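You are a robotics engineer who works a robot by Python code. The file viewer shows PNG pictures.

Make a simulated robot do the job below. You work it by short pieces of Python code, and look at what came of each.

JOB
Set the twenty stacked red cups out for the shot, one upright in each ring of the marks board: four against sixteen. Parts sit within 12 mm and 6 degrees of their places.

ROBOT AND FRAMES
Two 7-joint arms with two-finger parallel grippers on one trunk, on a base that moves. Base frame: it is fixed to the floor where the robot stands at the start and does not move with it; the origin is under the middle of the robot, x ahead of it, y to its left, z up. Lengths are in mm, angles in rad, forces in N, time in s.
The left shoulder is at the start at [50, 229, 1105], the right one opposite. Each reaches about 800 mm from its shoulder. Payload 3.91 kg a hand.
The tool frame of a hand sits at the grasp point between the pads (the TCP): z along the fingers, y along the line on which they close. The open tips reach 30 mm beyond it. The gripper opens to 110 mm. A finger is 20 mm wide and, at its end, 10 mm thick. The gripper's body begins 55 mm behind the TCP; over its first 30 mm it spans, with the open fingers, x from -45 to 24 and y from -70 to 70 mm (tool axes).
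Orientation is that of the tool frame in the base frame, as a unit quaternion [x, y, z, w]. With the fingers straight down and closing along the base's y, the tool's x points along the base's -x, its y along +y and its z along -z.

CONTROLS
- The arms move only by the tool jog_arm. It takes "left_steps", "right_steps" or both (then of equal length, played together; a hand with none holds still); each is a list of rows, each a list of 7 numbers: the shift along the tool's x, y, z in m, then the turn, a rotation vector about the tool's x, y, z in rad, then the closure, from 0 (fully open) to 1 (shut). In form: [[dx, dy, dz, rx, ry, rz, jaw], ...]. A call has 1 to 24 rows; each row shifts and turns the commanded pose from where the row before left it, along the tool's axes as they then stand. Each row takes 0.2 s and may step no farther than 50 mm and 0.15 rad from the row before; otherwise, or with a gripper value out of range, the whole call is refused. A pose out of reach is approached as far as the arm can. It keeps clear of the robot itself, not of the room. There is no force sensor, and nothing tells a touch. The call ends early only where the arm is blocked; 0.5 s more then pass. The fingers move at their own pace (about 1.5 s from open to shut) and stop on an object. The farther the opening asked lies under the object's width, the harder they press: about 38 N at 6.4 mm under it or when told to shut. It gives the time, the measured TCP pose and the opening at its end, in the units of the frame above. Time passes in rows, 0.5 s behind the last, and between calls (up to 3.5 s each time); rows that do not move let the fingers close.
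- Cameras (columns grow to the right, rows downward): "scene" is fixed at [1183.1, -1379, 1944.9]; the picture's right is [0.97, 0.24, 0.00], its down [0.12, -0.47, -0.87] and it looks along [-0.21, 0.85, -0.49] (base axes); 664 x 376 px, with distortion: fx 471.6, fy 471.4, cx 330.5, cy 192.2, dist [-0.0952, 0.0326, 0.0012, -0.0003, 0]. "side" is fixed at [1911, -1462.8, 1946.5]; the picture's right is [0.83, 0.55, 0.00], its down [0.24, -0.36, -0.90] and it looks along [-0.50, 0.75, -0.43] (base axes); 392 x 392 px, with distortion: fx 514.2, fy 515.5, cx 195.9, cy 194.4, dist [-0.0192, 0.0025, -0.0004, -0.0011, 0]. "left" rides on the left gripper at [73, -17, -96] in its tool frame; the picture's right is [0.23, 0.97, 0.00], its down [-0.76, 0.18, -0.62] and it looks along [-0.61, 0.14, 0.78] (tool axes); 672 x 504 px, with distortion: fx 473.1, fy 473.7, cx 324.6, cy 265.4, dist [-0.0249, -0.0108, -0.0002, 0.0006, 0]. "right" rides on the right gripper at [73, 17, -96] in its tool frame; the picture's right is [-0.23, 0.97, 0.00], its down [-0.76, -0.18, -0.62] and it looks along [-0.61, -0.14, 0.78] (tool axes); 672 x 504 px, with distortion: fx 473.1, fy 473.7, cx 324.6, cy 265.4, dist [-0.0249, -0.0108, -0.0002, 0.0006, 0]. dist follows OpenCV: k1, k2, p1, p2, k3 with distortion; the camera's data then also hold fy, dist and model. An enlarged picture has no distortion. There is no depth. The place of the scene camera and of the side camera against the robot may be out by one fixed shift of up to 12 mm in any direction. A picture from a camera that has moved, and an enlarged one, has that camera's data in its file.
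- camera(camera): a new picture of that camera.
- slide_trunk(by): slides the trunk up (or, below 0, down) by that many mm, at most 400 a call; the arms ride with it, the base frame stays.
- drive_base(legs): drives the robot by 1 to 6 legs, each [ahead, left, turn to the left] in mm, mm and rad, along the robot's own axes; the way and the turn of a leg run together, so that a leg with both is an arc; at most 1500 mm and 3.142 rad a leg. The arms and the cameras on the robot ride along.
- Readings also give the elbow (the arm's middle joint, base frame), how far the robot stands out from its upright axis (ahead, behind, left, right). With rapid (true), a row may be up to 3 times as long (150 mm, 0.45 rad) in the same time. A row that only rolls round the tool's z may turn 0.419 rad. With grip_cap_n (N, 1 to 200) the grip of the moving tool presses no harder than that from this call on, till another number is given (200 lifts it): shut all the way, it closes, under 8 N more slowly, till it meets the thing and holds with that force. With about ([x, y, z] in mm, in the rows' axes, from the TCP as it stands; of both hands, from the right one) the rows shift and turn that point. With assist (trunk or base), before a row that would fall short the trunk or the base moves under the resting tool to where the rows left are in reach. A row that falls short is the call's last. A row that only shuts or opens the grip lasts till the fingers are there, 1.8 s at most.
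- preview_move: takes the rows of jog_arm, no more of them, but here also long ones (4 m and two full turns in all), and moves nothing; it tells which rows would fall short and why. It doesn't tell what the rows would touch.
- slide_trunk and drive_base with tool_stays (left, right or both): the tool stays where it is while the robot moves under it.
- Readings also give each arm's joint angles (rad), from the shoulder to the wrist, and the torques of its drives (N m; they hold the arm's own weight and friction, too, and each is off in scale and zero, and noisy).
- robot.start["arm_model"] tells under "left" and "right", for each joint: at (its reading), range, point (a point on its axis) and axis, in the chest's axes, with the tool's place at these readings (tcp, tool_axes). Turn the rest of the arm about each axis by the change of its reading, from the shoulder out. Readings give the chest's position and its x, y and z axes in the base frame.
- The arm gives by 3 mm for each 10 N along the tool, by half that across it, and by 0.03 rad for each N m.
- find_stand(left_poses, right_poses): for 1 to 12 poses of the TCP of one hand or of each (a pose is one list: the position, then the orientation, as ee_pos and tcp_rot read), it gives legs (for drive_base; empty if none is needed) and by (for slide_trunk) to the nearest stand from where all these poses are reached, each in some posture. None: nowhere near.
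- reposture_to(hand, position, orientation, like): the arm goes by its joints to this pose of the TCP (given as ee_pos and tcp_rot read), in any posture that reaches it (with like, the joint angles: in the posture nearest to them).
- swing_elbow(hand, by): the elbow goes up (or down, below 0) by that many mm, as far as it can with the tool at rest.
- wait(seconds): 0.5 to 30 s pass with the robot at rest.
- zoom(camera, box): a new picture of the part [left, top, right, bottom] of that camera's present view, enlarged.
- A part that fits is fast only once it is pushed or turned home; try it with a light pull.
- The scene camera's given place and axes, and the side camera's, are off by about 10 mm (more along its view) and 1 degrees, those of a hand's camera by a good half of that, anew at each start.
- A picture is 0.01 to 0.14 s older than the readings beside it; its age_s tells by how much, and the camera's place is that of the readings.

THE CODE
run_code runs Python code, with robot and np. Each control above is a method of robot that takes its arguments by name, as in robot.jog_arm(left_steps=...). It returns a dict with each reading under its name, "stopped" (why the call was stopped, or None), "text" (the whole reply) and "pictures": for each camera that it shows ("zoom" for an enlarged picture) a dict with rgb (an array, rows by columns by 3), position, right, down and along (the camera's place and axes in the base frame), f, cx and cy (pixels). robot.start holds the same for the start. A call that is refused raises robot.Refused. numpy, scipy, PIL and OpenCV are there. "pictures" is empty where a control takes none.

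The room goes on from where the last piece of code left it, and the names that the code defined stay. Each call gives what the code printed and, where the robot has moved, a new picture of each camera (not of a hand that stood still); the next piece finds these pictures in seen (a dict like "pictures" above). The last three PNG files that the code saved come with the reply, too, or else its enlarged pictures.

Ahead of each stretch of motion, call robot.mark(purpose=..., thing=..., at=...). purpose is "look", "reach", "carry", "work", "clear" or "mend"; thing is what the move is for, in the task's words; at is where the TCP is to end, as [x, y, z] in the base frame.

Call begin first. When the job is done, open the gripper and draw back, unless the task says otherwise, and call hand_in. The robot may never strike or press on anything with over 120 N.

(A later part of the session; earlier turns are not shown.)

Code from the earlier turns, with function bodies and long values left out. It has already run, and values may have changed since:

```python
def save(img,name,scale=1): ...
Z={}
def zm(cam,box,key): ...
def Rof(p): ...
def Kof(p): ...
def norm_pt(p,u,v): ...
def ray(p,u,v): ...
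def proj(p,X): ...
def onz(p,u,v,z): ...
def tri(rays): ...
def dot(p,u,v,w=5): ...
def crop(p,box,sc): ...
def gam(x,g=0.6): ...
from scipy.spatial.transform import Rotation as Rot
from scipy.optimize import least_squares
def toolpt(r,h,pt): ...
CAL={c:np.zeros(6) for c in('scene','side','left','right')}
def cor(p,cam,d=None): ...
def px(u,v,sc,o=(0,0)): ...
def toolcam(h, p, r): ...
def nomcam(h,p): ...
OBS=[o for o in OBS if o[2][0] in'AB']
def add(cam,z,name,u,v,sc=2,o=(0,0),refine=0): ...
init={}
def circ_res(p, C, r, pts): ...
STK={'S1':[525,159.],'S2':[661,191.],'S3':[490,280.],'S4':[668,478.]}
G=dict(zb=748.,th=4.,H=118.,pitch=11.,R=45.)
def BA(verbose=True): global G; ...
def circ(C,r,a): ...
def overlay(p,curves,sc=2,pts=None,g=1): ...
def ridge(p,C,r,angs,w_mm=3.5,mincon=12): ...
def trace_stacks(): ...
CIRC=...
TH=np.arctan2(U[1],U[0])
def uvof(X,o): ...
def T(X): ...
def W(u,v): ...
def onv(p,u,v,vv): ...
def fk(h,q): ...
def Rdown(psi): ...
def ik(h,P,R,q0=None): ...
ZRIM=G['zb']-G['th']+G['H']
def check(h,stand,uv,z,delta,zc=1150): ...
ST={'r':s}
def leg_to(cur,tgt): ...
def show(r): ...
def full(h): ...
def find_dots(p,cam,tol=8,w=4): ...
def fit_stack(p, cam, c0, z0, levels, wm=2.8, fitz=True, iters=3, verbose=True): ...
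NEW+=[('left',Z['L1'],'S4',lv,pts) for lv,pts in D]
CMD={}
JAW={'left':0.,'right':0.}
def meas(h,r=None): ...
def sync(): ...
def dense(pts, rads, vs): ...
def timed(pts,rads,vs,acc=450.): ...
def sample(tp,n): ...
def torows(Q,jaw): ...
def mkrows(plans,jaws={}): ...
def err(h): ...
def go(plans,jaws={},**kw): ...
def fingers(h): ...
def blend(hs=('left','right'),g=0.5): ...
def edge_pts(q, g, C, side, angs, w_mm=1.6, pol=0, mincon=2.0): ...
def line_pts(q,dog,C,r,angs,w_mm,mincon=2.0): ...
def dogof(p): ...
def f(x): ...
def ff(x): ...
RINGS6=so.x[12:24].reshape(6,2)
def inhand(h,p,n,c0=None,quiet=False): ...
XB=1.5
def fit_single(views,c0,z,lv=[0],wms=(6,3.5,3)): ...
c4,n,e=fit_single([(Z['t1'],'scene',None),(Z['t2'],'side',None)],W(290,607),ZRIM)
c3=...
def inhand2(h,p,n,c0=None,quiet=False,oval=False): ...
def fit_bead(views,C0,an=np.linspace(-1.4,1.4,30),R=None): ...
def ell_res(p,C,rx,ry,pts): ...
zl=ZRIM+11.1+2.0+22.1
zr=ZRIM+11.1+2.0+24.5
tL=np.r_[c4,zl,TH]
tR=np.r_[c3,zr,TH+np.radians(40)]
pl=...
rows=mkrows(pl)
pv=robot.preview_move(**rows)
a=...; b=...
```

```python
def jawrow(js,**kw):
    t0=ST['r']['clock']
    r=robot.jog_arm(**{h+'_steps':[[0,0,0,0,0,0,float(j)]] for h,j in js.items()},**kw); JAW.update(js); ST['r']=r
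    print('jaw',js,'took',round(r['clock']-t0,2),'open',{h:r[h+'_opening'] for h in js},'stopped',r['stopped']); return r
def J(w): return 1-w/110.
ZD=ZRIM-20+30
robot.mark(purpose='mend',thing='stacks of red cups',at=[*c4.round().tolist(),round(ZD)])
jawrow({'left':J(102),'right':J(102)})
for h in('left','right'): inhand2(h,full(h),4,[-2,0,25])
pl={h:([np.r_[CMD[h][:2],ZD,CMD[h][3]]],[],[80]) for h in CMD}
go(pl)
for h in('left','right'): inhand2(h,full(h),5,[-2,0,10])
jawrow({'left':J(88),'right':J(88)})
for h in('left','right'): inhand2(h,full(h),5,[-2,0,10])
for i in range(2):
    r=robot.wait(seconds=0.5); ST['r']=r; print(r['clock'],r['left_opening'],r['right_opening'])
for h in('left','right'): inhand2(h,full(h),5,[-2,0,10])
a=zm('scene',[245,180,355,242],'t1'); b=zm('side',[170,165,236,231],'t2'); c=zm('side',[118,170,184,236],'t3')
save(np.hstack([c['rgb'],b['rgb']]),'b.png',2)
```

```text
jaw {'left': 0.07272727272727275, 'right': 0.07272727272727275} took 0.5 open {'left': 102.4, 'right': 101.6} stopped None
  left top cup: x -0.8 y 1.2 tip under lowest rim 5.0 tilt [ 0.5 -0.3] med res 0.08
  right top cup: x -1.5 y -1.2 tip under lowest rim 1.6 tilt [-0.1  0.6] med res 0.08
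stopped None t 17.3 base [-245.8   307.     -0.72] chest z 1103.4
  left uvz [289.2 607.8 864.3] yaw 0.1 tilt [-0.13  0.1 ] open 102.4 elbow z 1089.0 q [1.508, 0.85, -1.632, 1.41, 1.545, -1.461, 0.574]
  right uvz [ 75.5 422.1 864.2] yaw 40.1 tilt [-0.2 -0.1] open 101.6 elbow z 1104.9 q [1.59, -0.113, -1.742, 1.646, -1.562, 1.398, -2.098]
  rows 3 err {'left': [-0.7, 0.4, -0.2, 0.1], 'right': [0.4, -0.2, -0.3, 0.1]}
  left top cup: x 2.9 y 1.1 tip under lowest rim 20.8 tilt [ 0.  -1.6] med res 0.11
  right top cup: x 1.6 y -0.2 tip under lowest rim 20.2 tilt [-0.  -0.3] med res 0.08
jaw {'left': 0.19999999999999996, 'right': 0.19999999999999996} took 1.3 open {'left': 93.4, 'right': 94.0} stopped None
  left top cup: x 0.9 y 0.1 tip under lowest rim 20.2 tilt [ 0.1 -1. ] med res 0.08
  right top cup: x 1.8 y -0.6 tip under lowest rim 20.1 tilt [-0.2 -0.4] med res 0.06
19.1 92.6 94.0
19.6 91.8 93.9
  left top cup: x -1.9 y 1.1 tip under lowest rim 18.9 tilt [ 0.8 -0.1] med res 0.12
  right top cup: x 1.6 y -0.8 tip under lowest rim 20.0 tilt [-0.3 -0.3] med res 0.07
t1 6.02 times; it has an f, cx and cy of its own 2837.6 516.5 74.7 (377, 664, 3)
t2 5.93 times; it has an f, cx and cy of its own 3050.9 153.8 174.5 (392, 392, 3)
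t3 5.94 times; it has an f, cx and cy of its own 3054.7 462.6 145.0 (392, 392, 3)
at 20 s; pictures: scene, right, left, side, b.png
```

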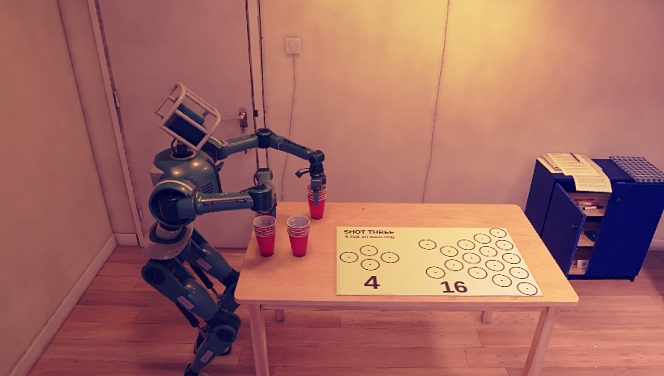

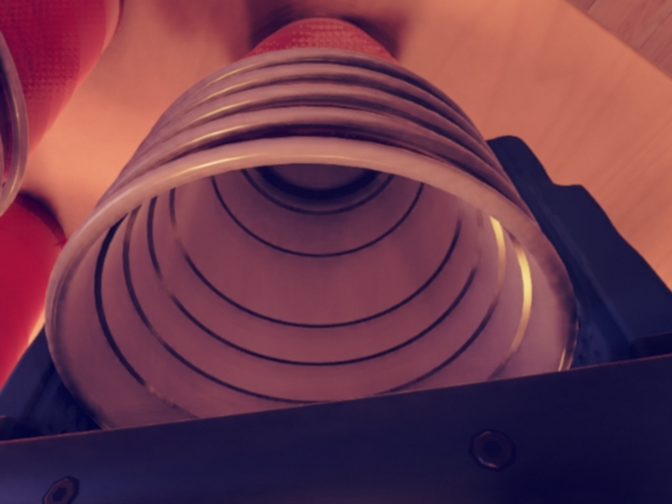

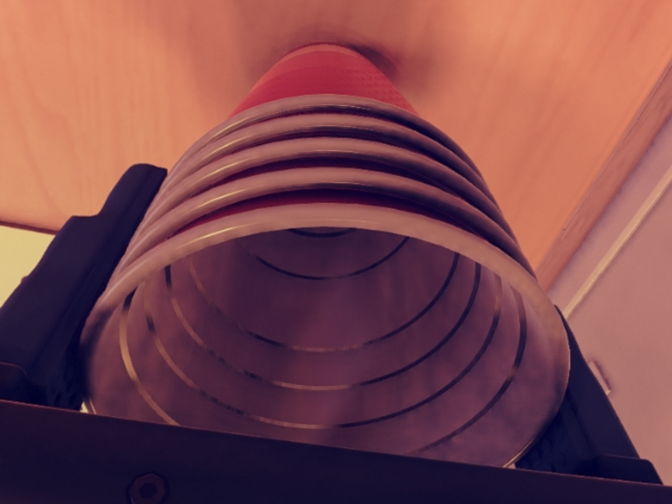

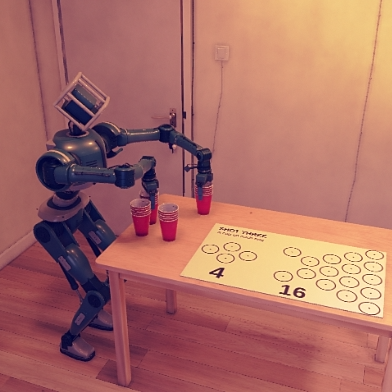

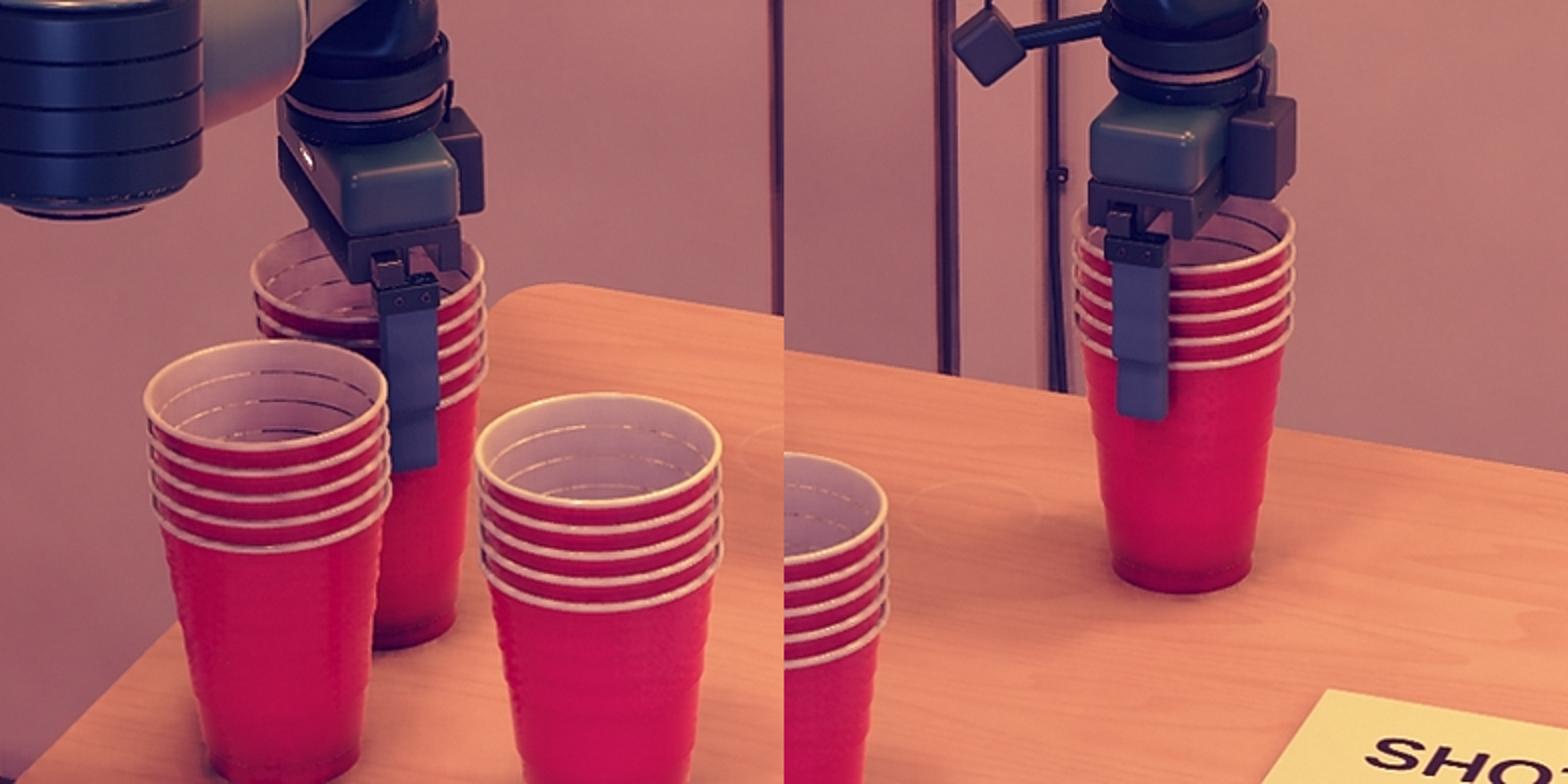

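```python
def beads(h,n,d0,views):
    m=meas(h); out=[]
    for l in range(n):
        try:
            c,nn,e=fit_bead(views,m[:3]+[0,0,-30+d0+l*11.1]); t=Rdown(m[3]).T@(c[:3]-m[:3]); out.append(f'[x {t[0]:.1f} y {t[1]:.1f} above tip {30-t[2]:.1f} n{nn}]')
        except Exception as ex: out.append('?')
    print(h,*out)
blend(g=0.3)
robot.mark(purpose='carry',thing='stacks of red cups',at=[*c4.round().tolist(),round(ZD+15)])
go({h:([CMD[h]+[0,0,15,0]],[],[30]) for h in CMD})
xs={h:inhand2(h,full(h),5,[-2,0,12]) for h in('left','right')}
a=zm('scene',[245,180,355,242],'t1'); b=zm('side',[170,165,236,231],'t2'); c=zm('side',[118,170,184,236],'t3')
beads('left',5,20,[(a,'scene'),(b,'side')]); beads('right',5,20,[(c,'side')])
save(np.hstack([c['rgb'],b['rgb']]),'b.png',2)
```

```text
stopped None t 20.7 base [-245.8   307.     -0.72] chest z 1103.3
  left uvz [289.5 607.9 880.8] yaw -0.1 tilt [-0.23 -0.03] open 91.0 elbow z 1094.1 q [1.531, 0.853, -1.616, 1.415, 1.557, -1.496, 0.574]
  right uvz [ 75.6 421.4 879.9] yaw 40.1 tilt [-0.2 -0.1] open 93.9 elbow z 1113.2 q [1.613, -0.106, -1.716, 1.66, -1.539, 1.419, -2.094]
  rows 3 err {'left': [-0.1, 0.4, 1.4, -0.1], 'right': [0.3, -0.9, 0.5, 0.0]}
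  left top cup: x -3.7 y 1.8 tip under lowest rim 18.1 tilt [1.1 0.5] med res 0.21
  right top cup: x 1.4 y -0.7 tip under lowest rim 19.9 tilt [-0.2 -0.2] med res 0.08
t1 6.02 times; it has an f, cx and cy of its own 2837.6 516.5 74.7 (377, 664, 3)
t2 5.93 times; it has an f, cx and cy of its own 3050.9 153.8 174.5 (392, 392, 3)
t3 5.94 times; it has an f, cx and cy of its own 3054.7 462.6 145.0 (392, 392, 3)
left [x -0.3 y -1.0 above tip 20.0 n[22, 22]] [x -0.4 y -0.8 above tip 31.1 n[23, 24]] [x -0.5 y -0.9 above tip 42.3 n[22, 24]] [x -0.5 y -0.4 above tip 53.1 n[23, 22]] [x 0.0 y 0.0 above tip 64.4 n[23, 24]]
right [x 1.6 y 0.8 above tip 18.9 n[9]] [x 1.5 y 0.7 above tip 32.5 n[15]] [x 1.8 y 0.7 above tip 40.7 n[24]] [x 2.1 y 1.2 above tip 51.6 n[24]] [x 2.1 y 2.0 above tip 63.0 n[24]]
at 21 s; pictures: scene, right, left, side, b.png
```

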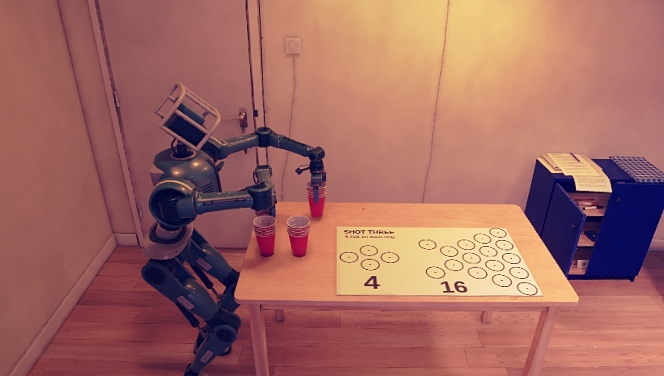

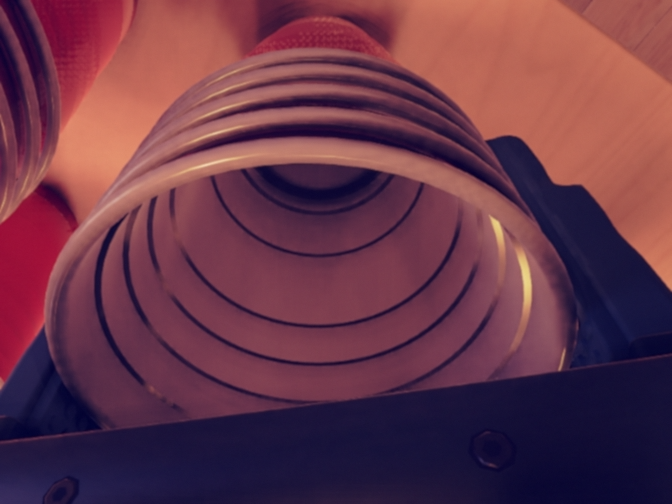

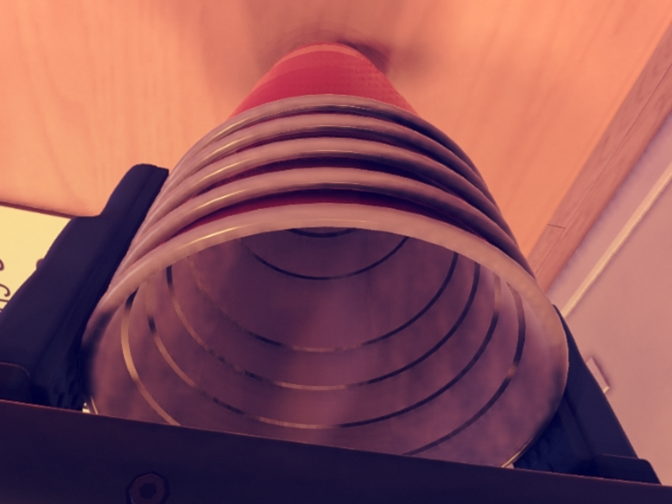

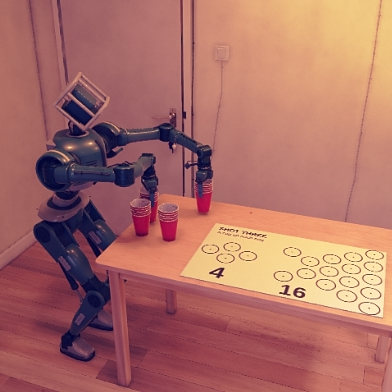

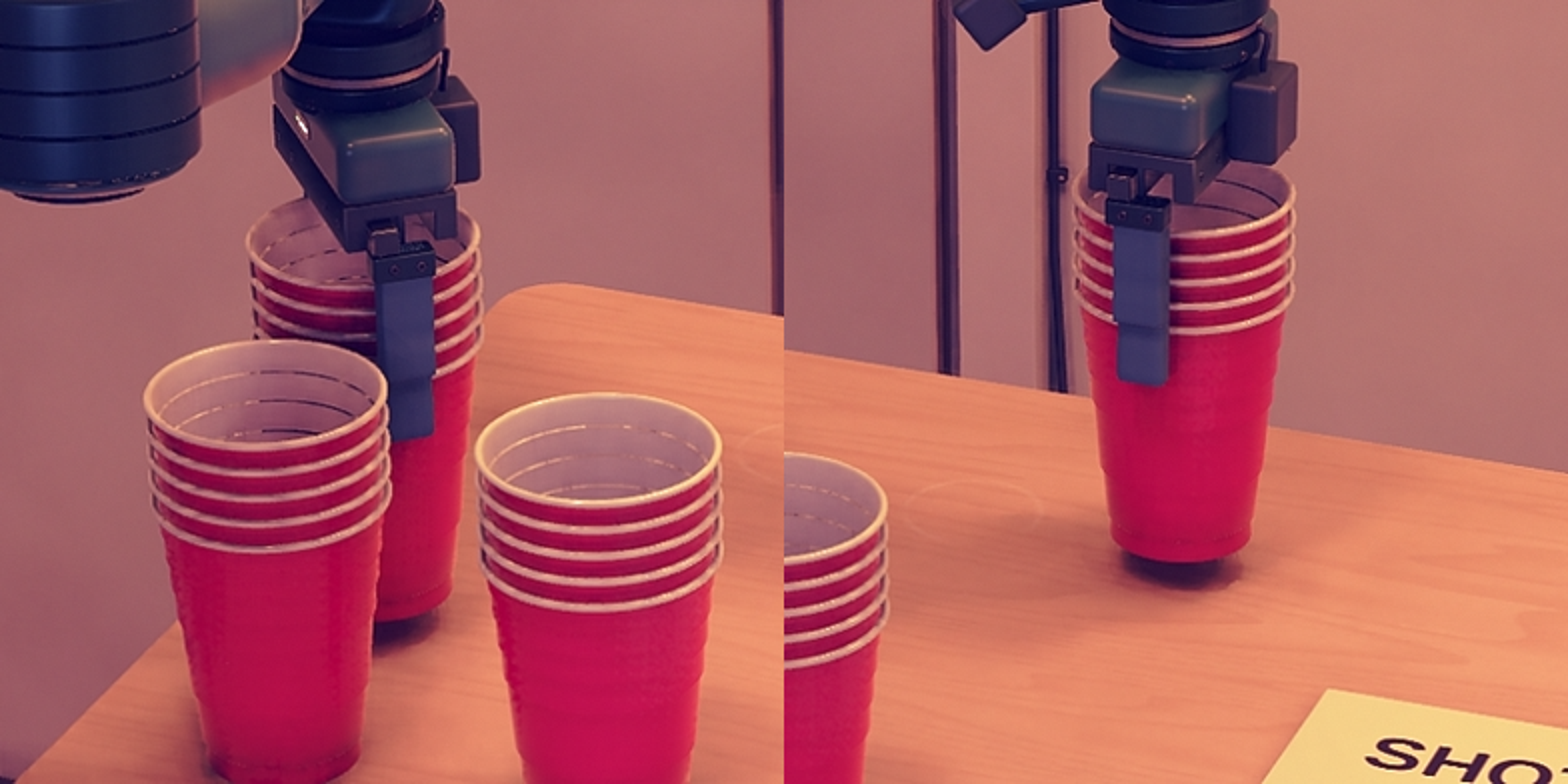

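```python
blend(g=0.4)
ZC=ZD+192
tL=np.r_[W(230,530),ZC,TH]; tR=np.r_[W(190,150),ZC,TH]
pl={'left':([np.r_[CMD['left'][:2],ZC,CMD['left'][3]],tL],[(90,60)],[180,180]),
    'right':([np.r_[CMD['right'][:2],ZC,CMD['right'][3]],tR],[(20,20)],[180,200])}
pv=robot.preview_move(**mkrows(pl)); print(pv['text'])
if 'every row' in pv['text']:
    robot.mark(purpose='carry',thing='stacks of red cups',at=tL[:3].round().tolist())
    r=go(pl)
    xs={h:inhand2(h,full(h),5,[-2,0,12]) for h in('left','right')}
    a=zm('scene',[250,135,360,197],'sc4'); a2=zm('scene',[245,180,355,242],'t1'); b=zm('side',[155,130,221,196],'sd4'); c=zm('side',[115,160,181,226],'sd4b')
    beads('left',5,20,[(a,'scene'),(b,'side')]); beads('right',5,20,[(a2,'scene'),(c,'side')])
    save(np.hstack([c['rgb'],b['rgb']]),'b.png',2)
```

```text
every row is in reach
stopped None t 24.8 base [-245.8   307.     -0.72] chest z 1105.6
  left uvz [ 230.5  530.5 1054.7] yaw 0.1 tilt [-0.13  0.1 ] open 90.9 elbow z 1168.5 q [1.831, 0.803, -1.491, 1.641, 1.777, -1.826, 0.883]
  right uvz [ 190.2  148.9 1055.7] yaw -0.1 tilt [0.11 0.01] open 93.9 elbow z 1176.0 q [1.852, 0.677, -1.487, 1.763, -1.3, 1.778, -2.028]
  rows 17 err {'left': [0.5, 0.5, -1.8, 0.1], 'right': [0.2, -1.1, -0.8, -0.1]}
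  left top cup: x -4.5 y 1.6 tip under lowest rim 17.8 tilt [0.9 0.8] med res 0.22
  right top cup: x 3.1 y -0.3 tip under lowest rim 20.4 tilt [-0.1 -0.9] med res 0.08
sc4 6.01 times; it has an f, cx and cy of its own 2835.4 485.9 346.7 (377, 664, 3)
t1 6.02 times; it has an f, cx and cy of its own 2837.6 516.5 74.7 (377, 664, 3)
sd4 5.94 times; it has an f, cx and cy of its own 3054.7 242.7 382.2 (392, 392, 3)
sd4b 5.94 times; it has an f, cx and cy of its own 3054.7 480.7 204.2 (392, 392, 3)
left [x 0.4 y 0.9 above tip 21.8 n[24, 22]] [x 0.3 y 1.1 above tip 32.9 n[25, 23]] [x 0.3 y 0.8 above tip 44.0 n[20, 22]] [x 0.1 y 1.2 above tip 55.1 n[22, 22]] [x 0.9 y 1.4 above tip 66.2 n[22, 23]]
right [x 0.7 y 0.8 above tip 19.9 n[19, 22]] [x 0.6 y 0.4 above tip 31.1 n[22, 22]] [x 0.6 y 0.5 above tip 42.1 n[23, 22]] [x 0.7 y 0.4 above tip 53.1 n[23, 22]] [x 1.2 y 1.0 above tip 64.6 n[22, 21]]
at 25 s; pictures: scene, right, left, side, b.png
```

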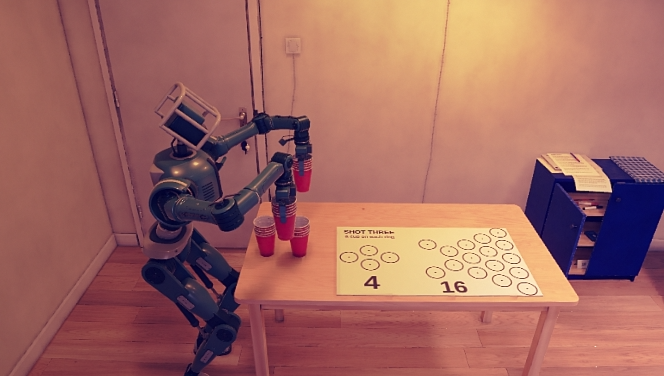

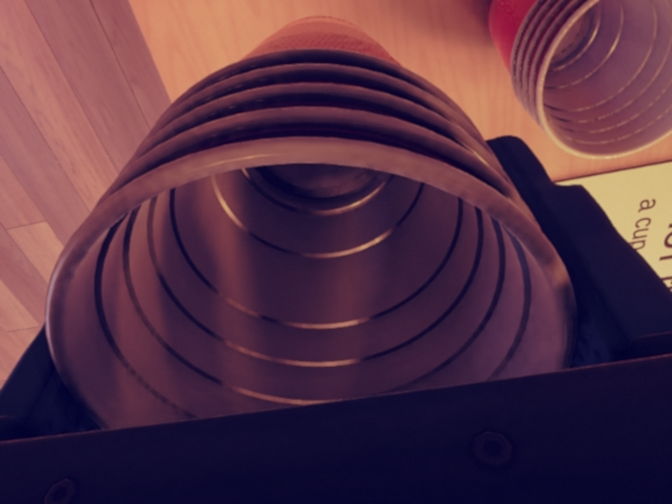

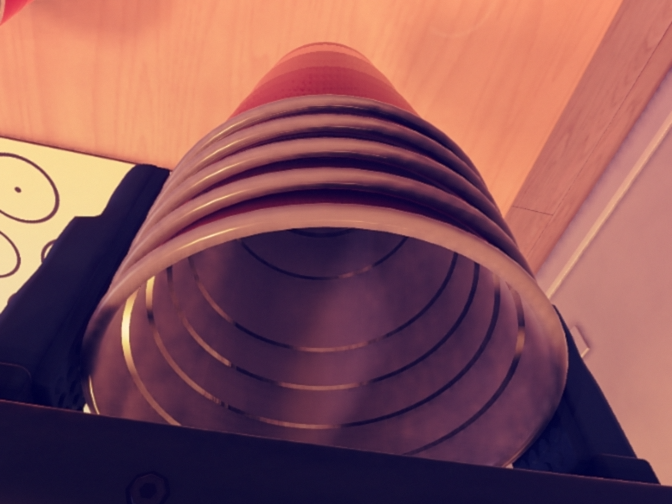

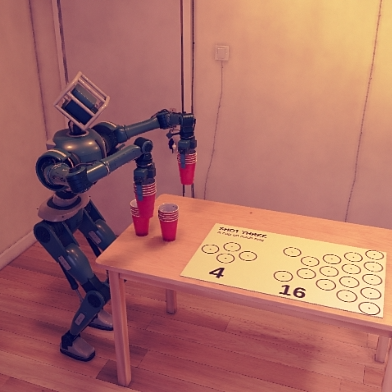

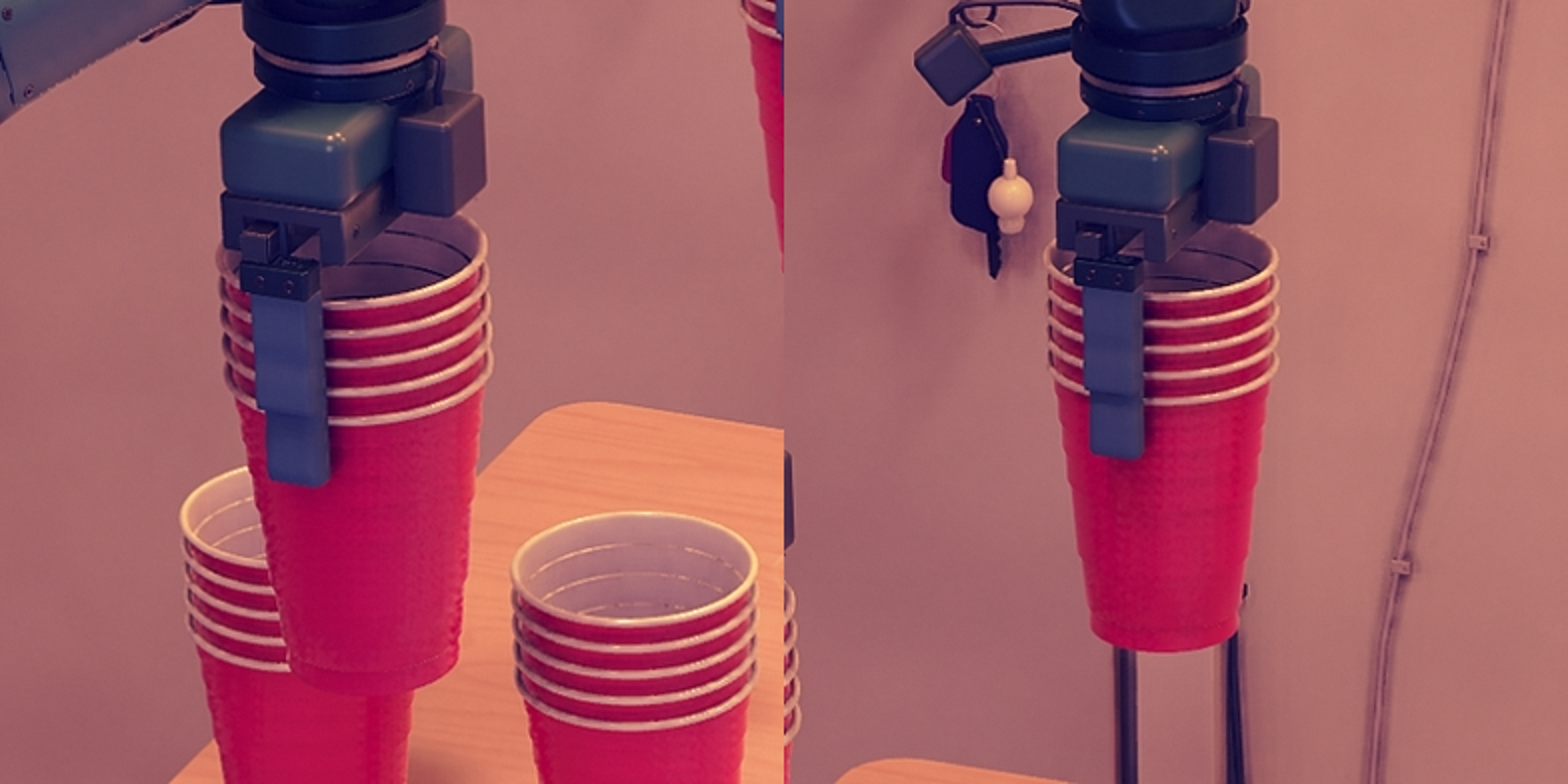

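```python
def basepose(r=None):
    r=r or ST['r']; a=np.array(r['chest axes']); return np.array([*r['robot x, y, heading'][:2],np.arctan2(a[0][1],a[0][0])])
def predict(h,tg):
    b=basepose(); d=Rot.from_euler('z',tg[2]-b[2]).apply(meas(h)[:3]-[b[0],b[1],0]); return (d+[tg[0],tg[1],0]).round().tolist()
way=[basepose(),[*W(-290,0),TH],[*W(0,-290),TH+np.pi/2],[*W(500,-270),TH+np.pi/2]]
legs=[leg_to(a,b) for a,b in zip(way[:-1],way[1:])]; print(np.round(legs,2))
robot.mark(purpose='carry',thing='stacks of red cups',at=predict('right',way[-1]))
r=robot.drive_base(legs=legs); show(r); print(np.degrees(basepose()[2]-TH))
xs={h:inhand2(h,full(h),5,[-2,0,12]) for h in('left','right')}
```

```text
[[-4.2360e+01 -3.0721e+02  1.0000e-02]
 [ 0.0000e+00 -4.5553e+02  1.5700e+00]
 [ 2.0000e+01 -5.0000e+02  0.0000e+00]]
stopped None t 48.1 base [ 480.9  -263.3    90.15] chest z 1105.0
  left uvz [ 255.3  210.6 1055.8] yaw 90.5 tilt [-0.23 -0.11] open 90.9 elbow z 1167.1 q [1.831, 0.803, -1.491, 1.641, 1.775, -1.826, 0.883]
  right uvz [ 636.9  175.3 1055.7] yaw 90.5 tilt [-0.09  0.07] open 93.9 elbow z 1179.1 q [1.852, 0.677, -1.487, 1.763, -1.3, 1.778, -2.028]
90.00294749639076
  left top cup: x -4.0 y 1.6 tip under lowest rim 18.0 tilt [0.9 0.6] med res 0.22
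  right top cup: x 1.8 y -0.6 tip under lowest rim 19.9 tilt [-0.2 -0.4] med res 0.08
at 48 s; pictures: scene, right, left, side, 115_zoom.png, 116_zoom.png
```

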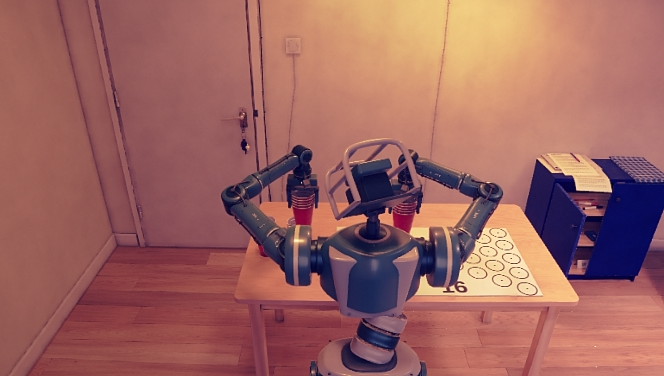

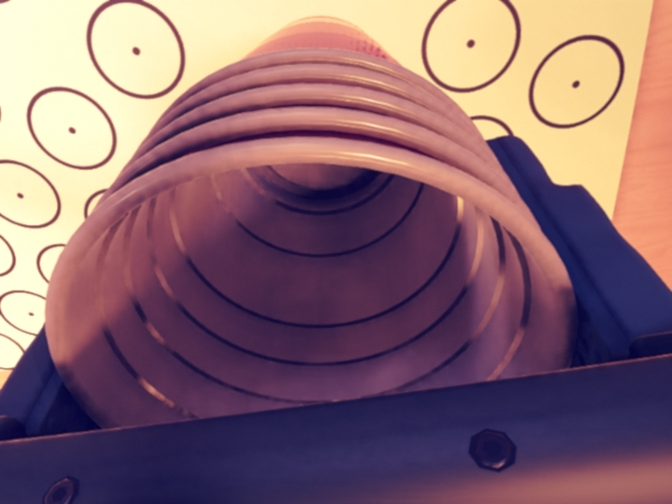

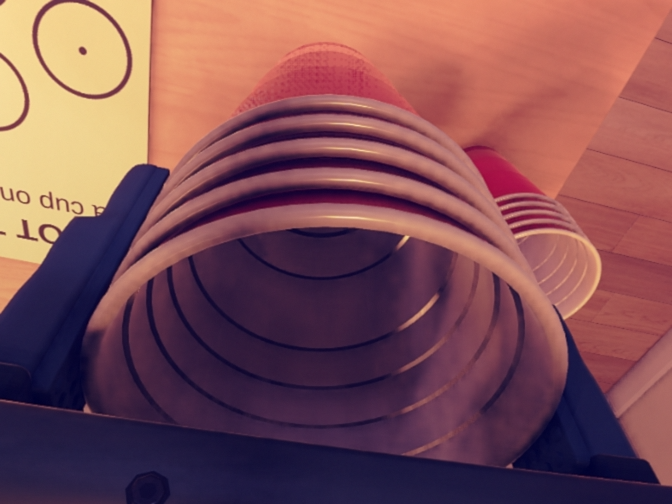

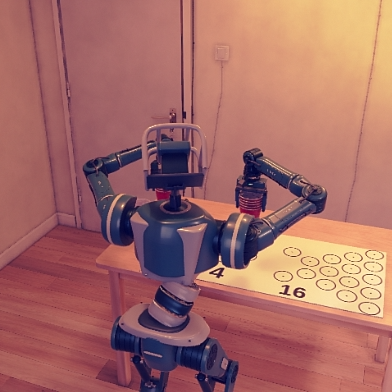

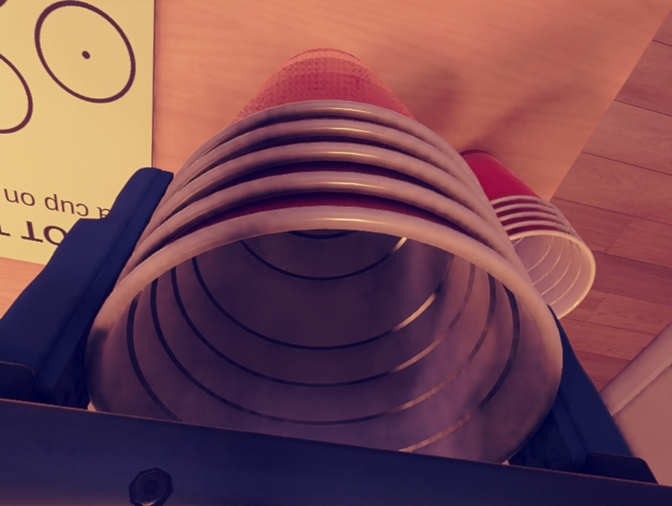

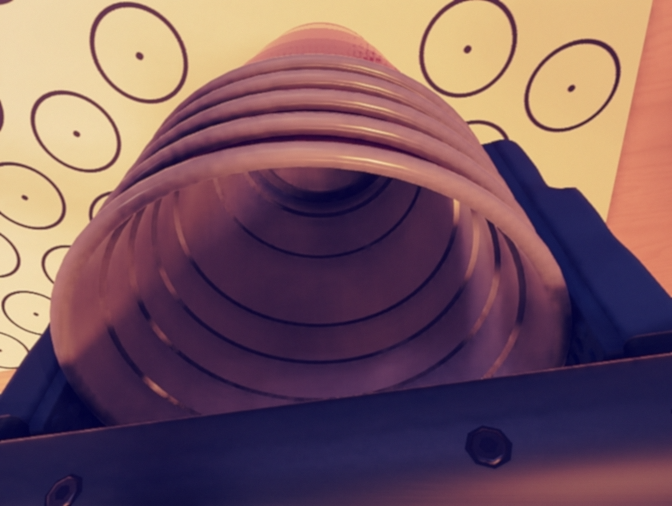

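```python
def dotcheck(h,p=None,add=False):
    p=p or full(h); ds=find_dots(p,h,w=5); q=cor(p,h); E=[]
    for n,u,v in ds:
        e=T(onz(q,u,v,G['zb']))-T(init[n]); E.append(e); print(' ',h,n,e.round(1),end=';')
        if add: OBS.append((h,p,n,u,v))
    print(); return p,ds
pR,dR=dotcheck('right',add=True); pL,dL=dotcheck('left',add=True)
fit_stack(pL,'left',STK['S1'],ZRIM,range(5),fitz=False)
a=zm('scene',[280,270,480,376],'t1'); b=zm('side',[80,260,230,392],'t2'); save(gam(np.hstack([a['rgb'],b['rgb'][:377]])),'a.png',1.5)
```

```text
right A0 [-0.6  4.6];  right A2 [-1.1  4.2];  right B1 [-3.1  2.8];  right B3 [-3.6  2. ];  right B5 [-4.2  1.2];  right B7 [-3.8  0.3];
  left A0 [-1.4  1.6];
left fit [ 86.2 304.9 854.5] d [ 0.6  1.8 -0. ] n [(0, 6), (1, 6), (2, 6), (3, 6), (4, 26)] rms 0.18
t1 3.25 times; it has an f, cx and cy of its own 1533.7 166.5 -244.2 (377, 664, 3)
t2 2.60 times; it has an f, cx and cy of its own 1339.1 302.6 -129.6 (392, 392, 3)
at 48 s; pictures: a.png
```

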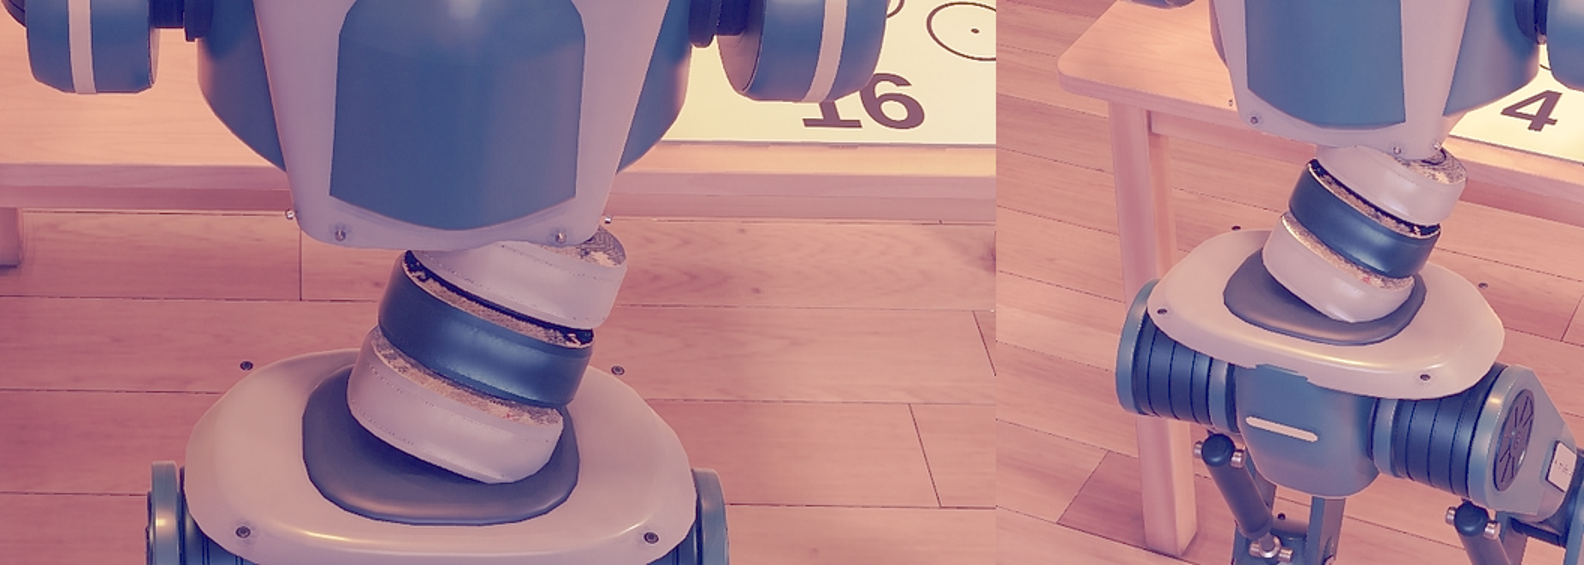

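```python
tg=[*W(935,-145),TH+np.pi/2]
lg=leg_to(basepose(),tg); print(lg)
robot.mark(purpose='carry',thing='stacks of red cups',at=predict('right',tg))
r=robot.drive_base(legs=[lg]); show(r); print(np.degrees(basepose()[2]-TH))
pR2,dR=dotcheck('right',add=True); pL2,dL=dotcheck('left',add=True)
xs={h:inhand2(h,p,5,[-2,0,12]) for h,p in(('left',pL2),('right',pR2))}
save(np.zeros((8,8,3)),'a.png')
```

```text
[118.26349428153739, -454.0674491256193, -5.1443516709381854e-05]
stopped None t 62.6 base [ 936.4  -148.7    90.15] chest z 1105.6
  left uvz [ 706.9  325.8 1055.7] yaw 91.0 tilt [-0.16 -0.02] open 90.9 elbow z 1167.5 q [1.831, 0.803, -1.491, 1.641, 1.775, -1.826, 0.883]
  right uvz [1088.5  294.3 1055.6] yaw 90.9 tilt [-0.07 -0.09] open 93.9 elbow z 1176.4 q [1.852, 0.677, -1.487, 1.763, -1.3, 1.778, -2.028]
90.24612372844221
  right B4 [-2.2  1.4];
  left A1 [0.  4.1];  left B0 [-1.5  3.1];
  left top cup: x -3.3 y 1.5 tip under lowest rim 18.1 tilt [0.9 0.3] med res 0.22
  right top cup: x 3.6 y 0.1 tip under lowest rim 20.4 tilt [ 0.2 -1.2] med res 0.07
at 63 s; pictures: scene, right, left, side, a.png
```

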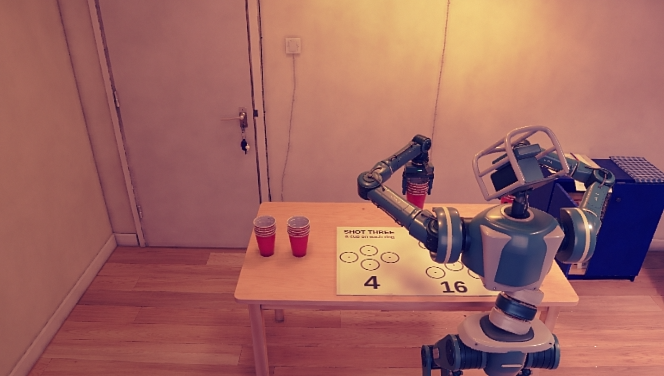

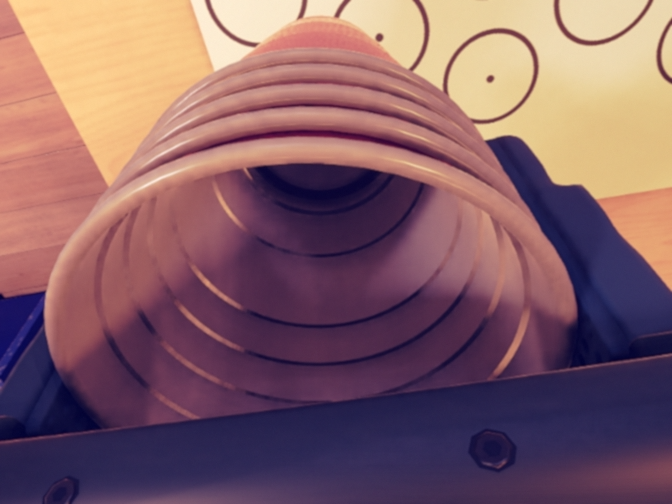

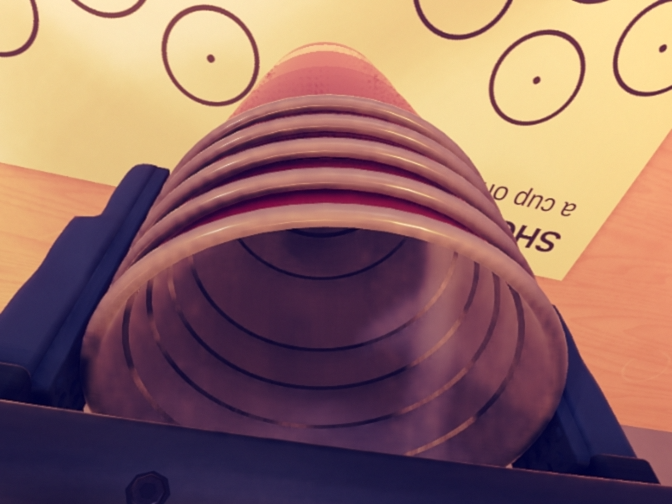

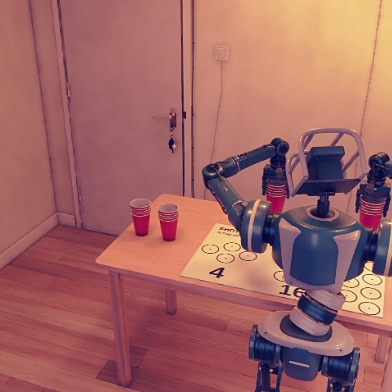

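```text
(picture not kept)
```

```python
a=zm('scene',[385,160,495,222],'sc5'); b=zm('side',[245,160,311,226],'sd5'); c=zm('side',[326,170,392,236],'sd5b')
save(gam(overlay(cor(a,'scene'),fingers('left'),3)[:,:1300],.7),'a.png'); save(gam(np.hstack([overlay(cor(b,'side'),fingers('left'),2),overlay(cor(c,'side'),fingers('right'),2)]),.7),'b.png')
beads('left',5,21,[(a,'scene'),(b,'side')]); beads('right',5,20,[(c,'side')])
old={k:v.copy() for k,v in init.items()}; oldCAL={k:v.copy() for k,v in CAL.items()}; oldG=dict(G); oldSTK={k:np.array(v) for k,v in STK.items()}
CIRC+=NEW
r_=BA()
for n in('A0','A3','B0','B11','B15'): print(n,(T(init[n])-T(old[n])).round(1))
for h,p in(('right',pR),('left',pL),('right',pR2),('left',pL2)): dotcheck(h,p)
```

```text
sc5 5.93 times; it has an f, cx and cy of its own 2798.1 -324.1 196.0 (377, 664, 3)
sd5 5.93 times; it has an f, cx and cy of its own 3047.2 -291.4 204.2 (392, 392, 3)
sd5b 5.89 times; it has an f, cx and cy of its own 3028.4 -767.6 144.9 (392, 392, 3)
left [x -1.9 y -0.8 above tip 20.9 n[25, 26]] [x -1.7 y -1.0 above tip 32.2 n[25, 25]] [x -2.0 y -1.1 above tip 43.2 n[26, 27]] [x -1.7 y -0.7 above tip 54.2 n[25, 25]] [x -1.5 y 0.2 above tip 65.9 n[24, 22]]
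right [x 0.7 y -2.9 above tip 19.9 n[26]] [x 1.1 y -4.2 above tip 31.1 n[29]] [x 1.1 y -4.2 above tip 42.2 n[29]] [x 1.0 y -3.9 above tip 53.1 n[28]] [x 0.8 y -3.9 above tip 64.4 n[29]]
prior 28 0.68 1.86
obs 132 0.3 1.25
kn 16 0.47 1.04
ft 16 0.47 1.24
circ 1060 0.19 0.9
s 8 0.0 0.0
scene [-0.55  0.71  0.6 ] [11.6  3.1  3.8]
side [-0.02  0.48  0.07] [ 8.9 -1.6 -4.3]
left [ 0.05 -0.09  0.15] [ 0.  -9.3  4.2]
right [ 0.31 -0.45  0.49] [ 1.1 -2.9  7.6]
{'zb': (np.float64(742.34), np.float64(0.58)), 'th': (np.float64(4.41), np.float64(1.23)), 'H': (np.float64(116.11), np.float64(1.24)), 'pitch': (np.float64(11.11), np.float64(0.03)), 'R': (np.float64(46.09), np.float64(0.09))}
{'S1': array([509.5, 164.3]), 'S2': array([645.9, 197.7]), 'S3': array([471.4, 287.3]), 'S4': array([644.2, 494.9])}
A0 [-1.4  2.1]
A3 [-1.7  2. ]
B0 [-2.1  2. ]
B11 [-2.9  1.5]
B15 [-2.9  1.8]
  right A0 [-0.1  1.3];  right A2 [-0.   0.9];  right B1 [-0.4  0.2];  right B3 [-0.5 -0.1];  right B5 [-0.8 -0.5];  right B7 [-0.9 -1. ];
  left A0 [-0.3 -1. ];
  right B4 [-0.2 -1.1];
  left A1 [0.3 0.7];  left B0 [0.2 0.5];
at 63 s; pictures: a.png, b.png
```

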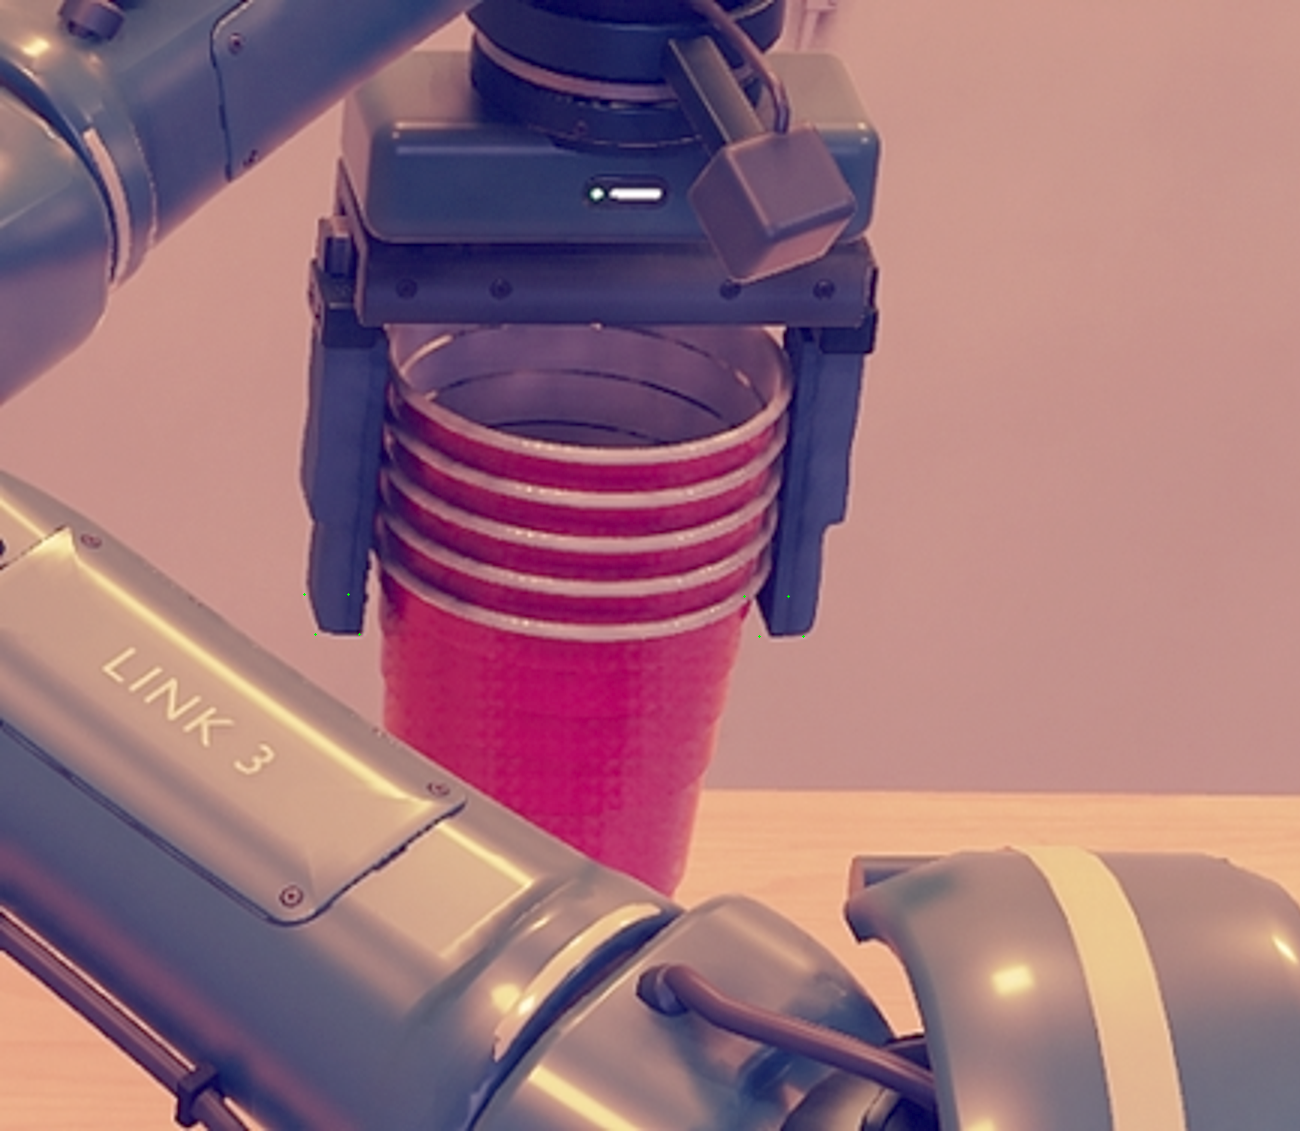

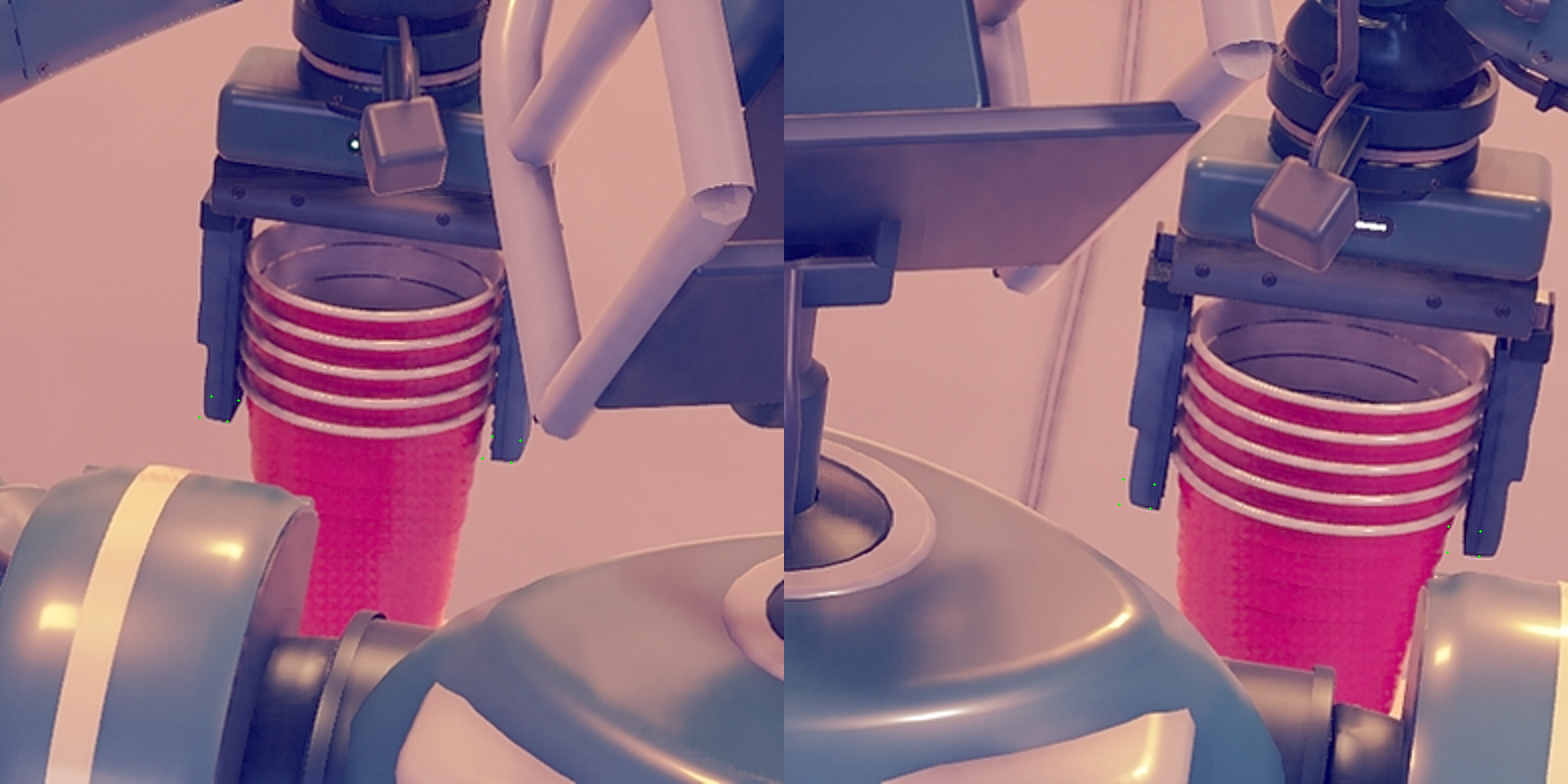

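```python
beads('left',2,21,[(Z['sc5'],'scene'),(Z['sd5'],'side')]); beads('right',2,20,[(Z['sd5b'],'side')])
RG={n:T(init[n]) for n in init if n[0] in 'AB'}
ZRIM=G['zb']-G['th']+G['H']; ZRB=ZRIM+4; PIT=G['pitch']; print(ZRIM,ZRB)
cB=np.mean([RG[n] for n in RG if n[0]=='B'],0); cA=np.mean([RG[n] for n in RG if n[0]=='A'],0)
TGT={n:(cB+(RG[n]-cB)*1.012 if n[0]=='B' else cA+(RG[n]-cA)*1.015) for n in RG}
for n in('B9','B6','B10','B14','B15'): TGT[n]=TGT[n]+[0,-1.0]
print({n:(TGT[n]-RG[n]).round(1).tolist() for n in RG})
def yawof(phi): return TH+np.pi/2+np.radians(phi)
def place_pose(n,phi,depth,xoff=0.):
    psi=yawof(phi); xy=W(*TGT[n])-xoff*Rdown(psi)[:2,0]
    return np.r_[xy,ZRB-depth+30-0.4,psi]
sync()
P=place_pose('B11',0,19.9,1.0)
pl={'right':([np.r_[P[:2],CMD['right'][2]-30,P[3]],P+[0,0,14,0],P],[(110,90),0],[200,170,45])}
pv=robot.preview_move(**mkrows(pl)); print(pv['text'])
if 'every row' in pv['text']:
    robot.mark(purpose='carry',thing='red cups',at=P[:3].round().tolist())
    go(pl); p=full('right'); inhand2('right',p,5,[-2,0,12]); dotcheck('right',p)
save(np.zeros((8,8,3)),'a.png')
```

```text
left [x -2.6 y 0.8 above tip 19.4 n[25, 25]] [x -2.9 y 0.3 above tip 30.6 n[25, 27]]
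right [x 0.3 y -1.5 above tip 18.5 n[25]] [x 0.4 y -1.6 above tip 29.3 n[30]]
854.0425075350089 858.0425075350089
{'A0': [-1.3, 0.0], 'A1': [0.0, 0.8], 'A2': [-0.0, -0.7], 'A3': [1.3, -0.0], 'B0': [-2.6, 1.2], 'B1': [-2.6, -1.2], 'B10': [0.5, -2.8], 'B11': [1.6, 2.4], 'B12': [1.6, 1.2], 'B13': [1.6, -0.0], 'B14': [1.6, -2.2], 'B15': [1.6, -3.4], 'B2': [-1.6, 0.6], 'B3': [-1.6, -0.6], 'B4': [-0.5, 1.2], 'B5': [-0.5, 0.0], 'B6': [-0.5, -2.2], 'B7': [0.5, 1.8], 'B8': [0.5, 0.6], 'B9': [0.5, -1.6]}
every row is in reach
stopped None t 65.3 base [ 936.7  -148.7    90.15] chest z 1105.7
  left uvz [ 706.9  325.4 1056. ] yaw 91.0 tilt [-0.16 -0.02] open 90.9 elbow z 1167.5 q [1.831, 0.803, -1.491, 1.641, 1.775, -1.826, 0.883]
  right uvz [1137.4  475.2  869.5] yaw 89.8 tilt [-0.07 -0.09] open 94.0 elbow z 1085.0 q [1.503, 0.368, -1.606, 0.845, -1.574, 1.485, -2.656]
  rows 12 err {'left': [0.0, -0.4, 0.3, 0.0], 'right': [-0.0, -1.9, 1.8, -0.2]}
  right top cup: x 2.5 y -0.3 tip under lowest rim 20.6 tilt [-0.  -0.5] med res 0.08
at 65 s; pictures: scene, right, side, a.png
```

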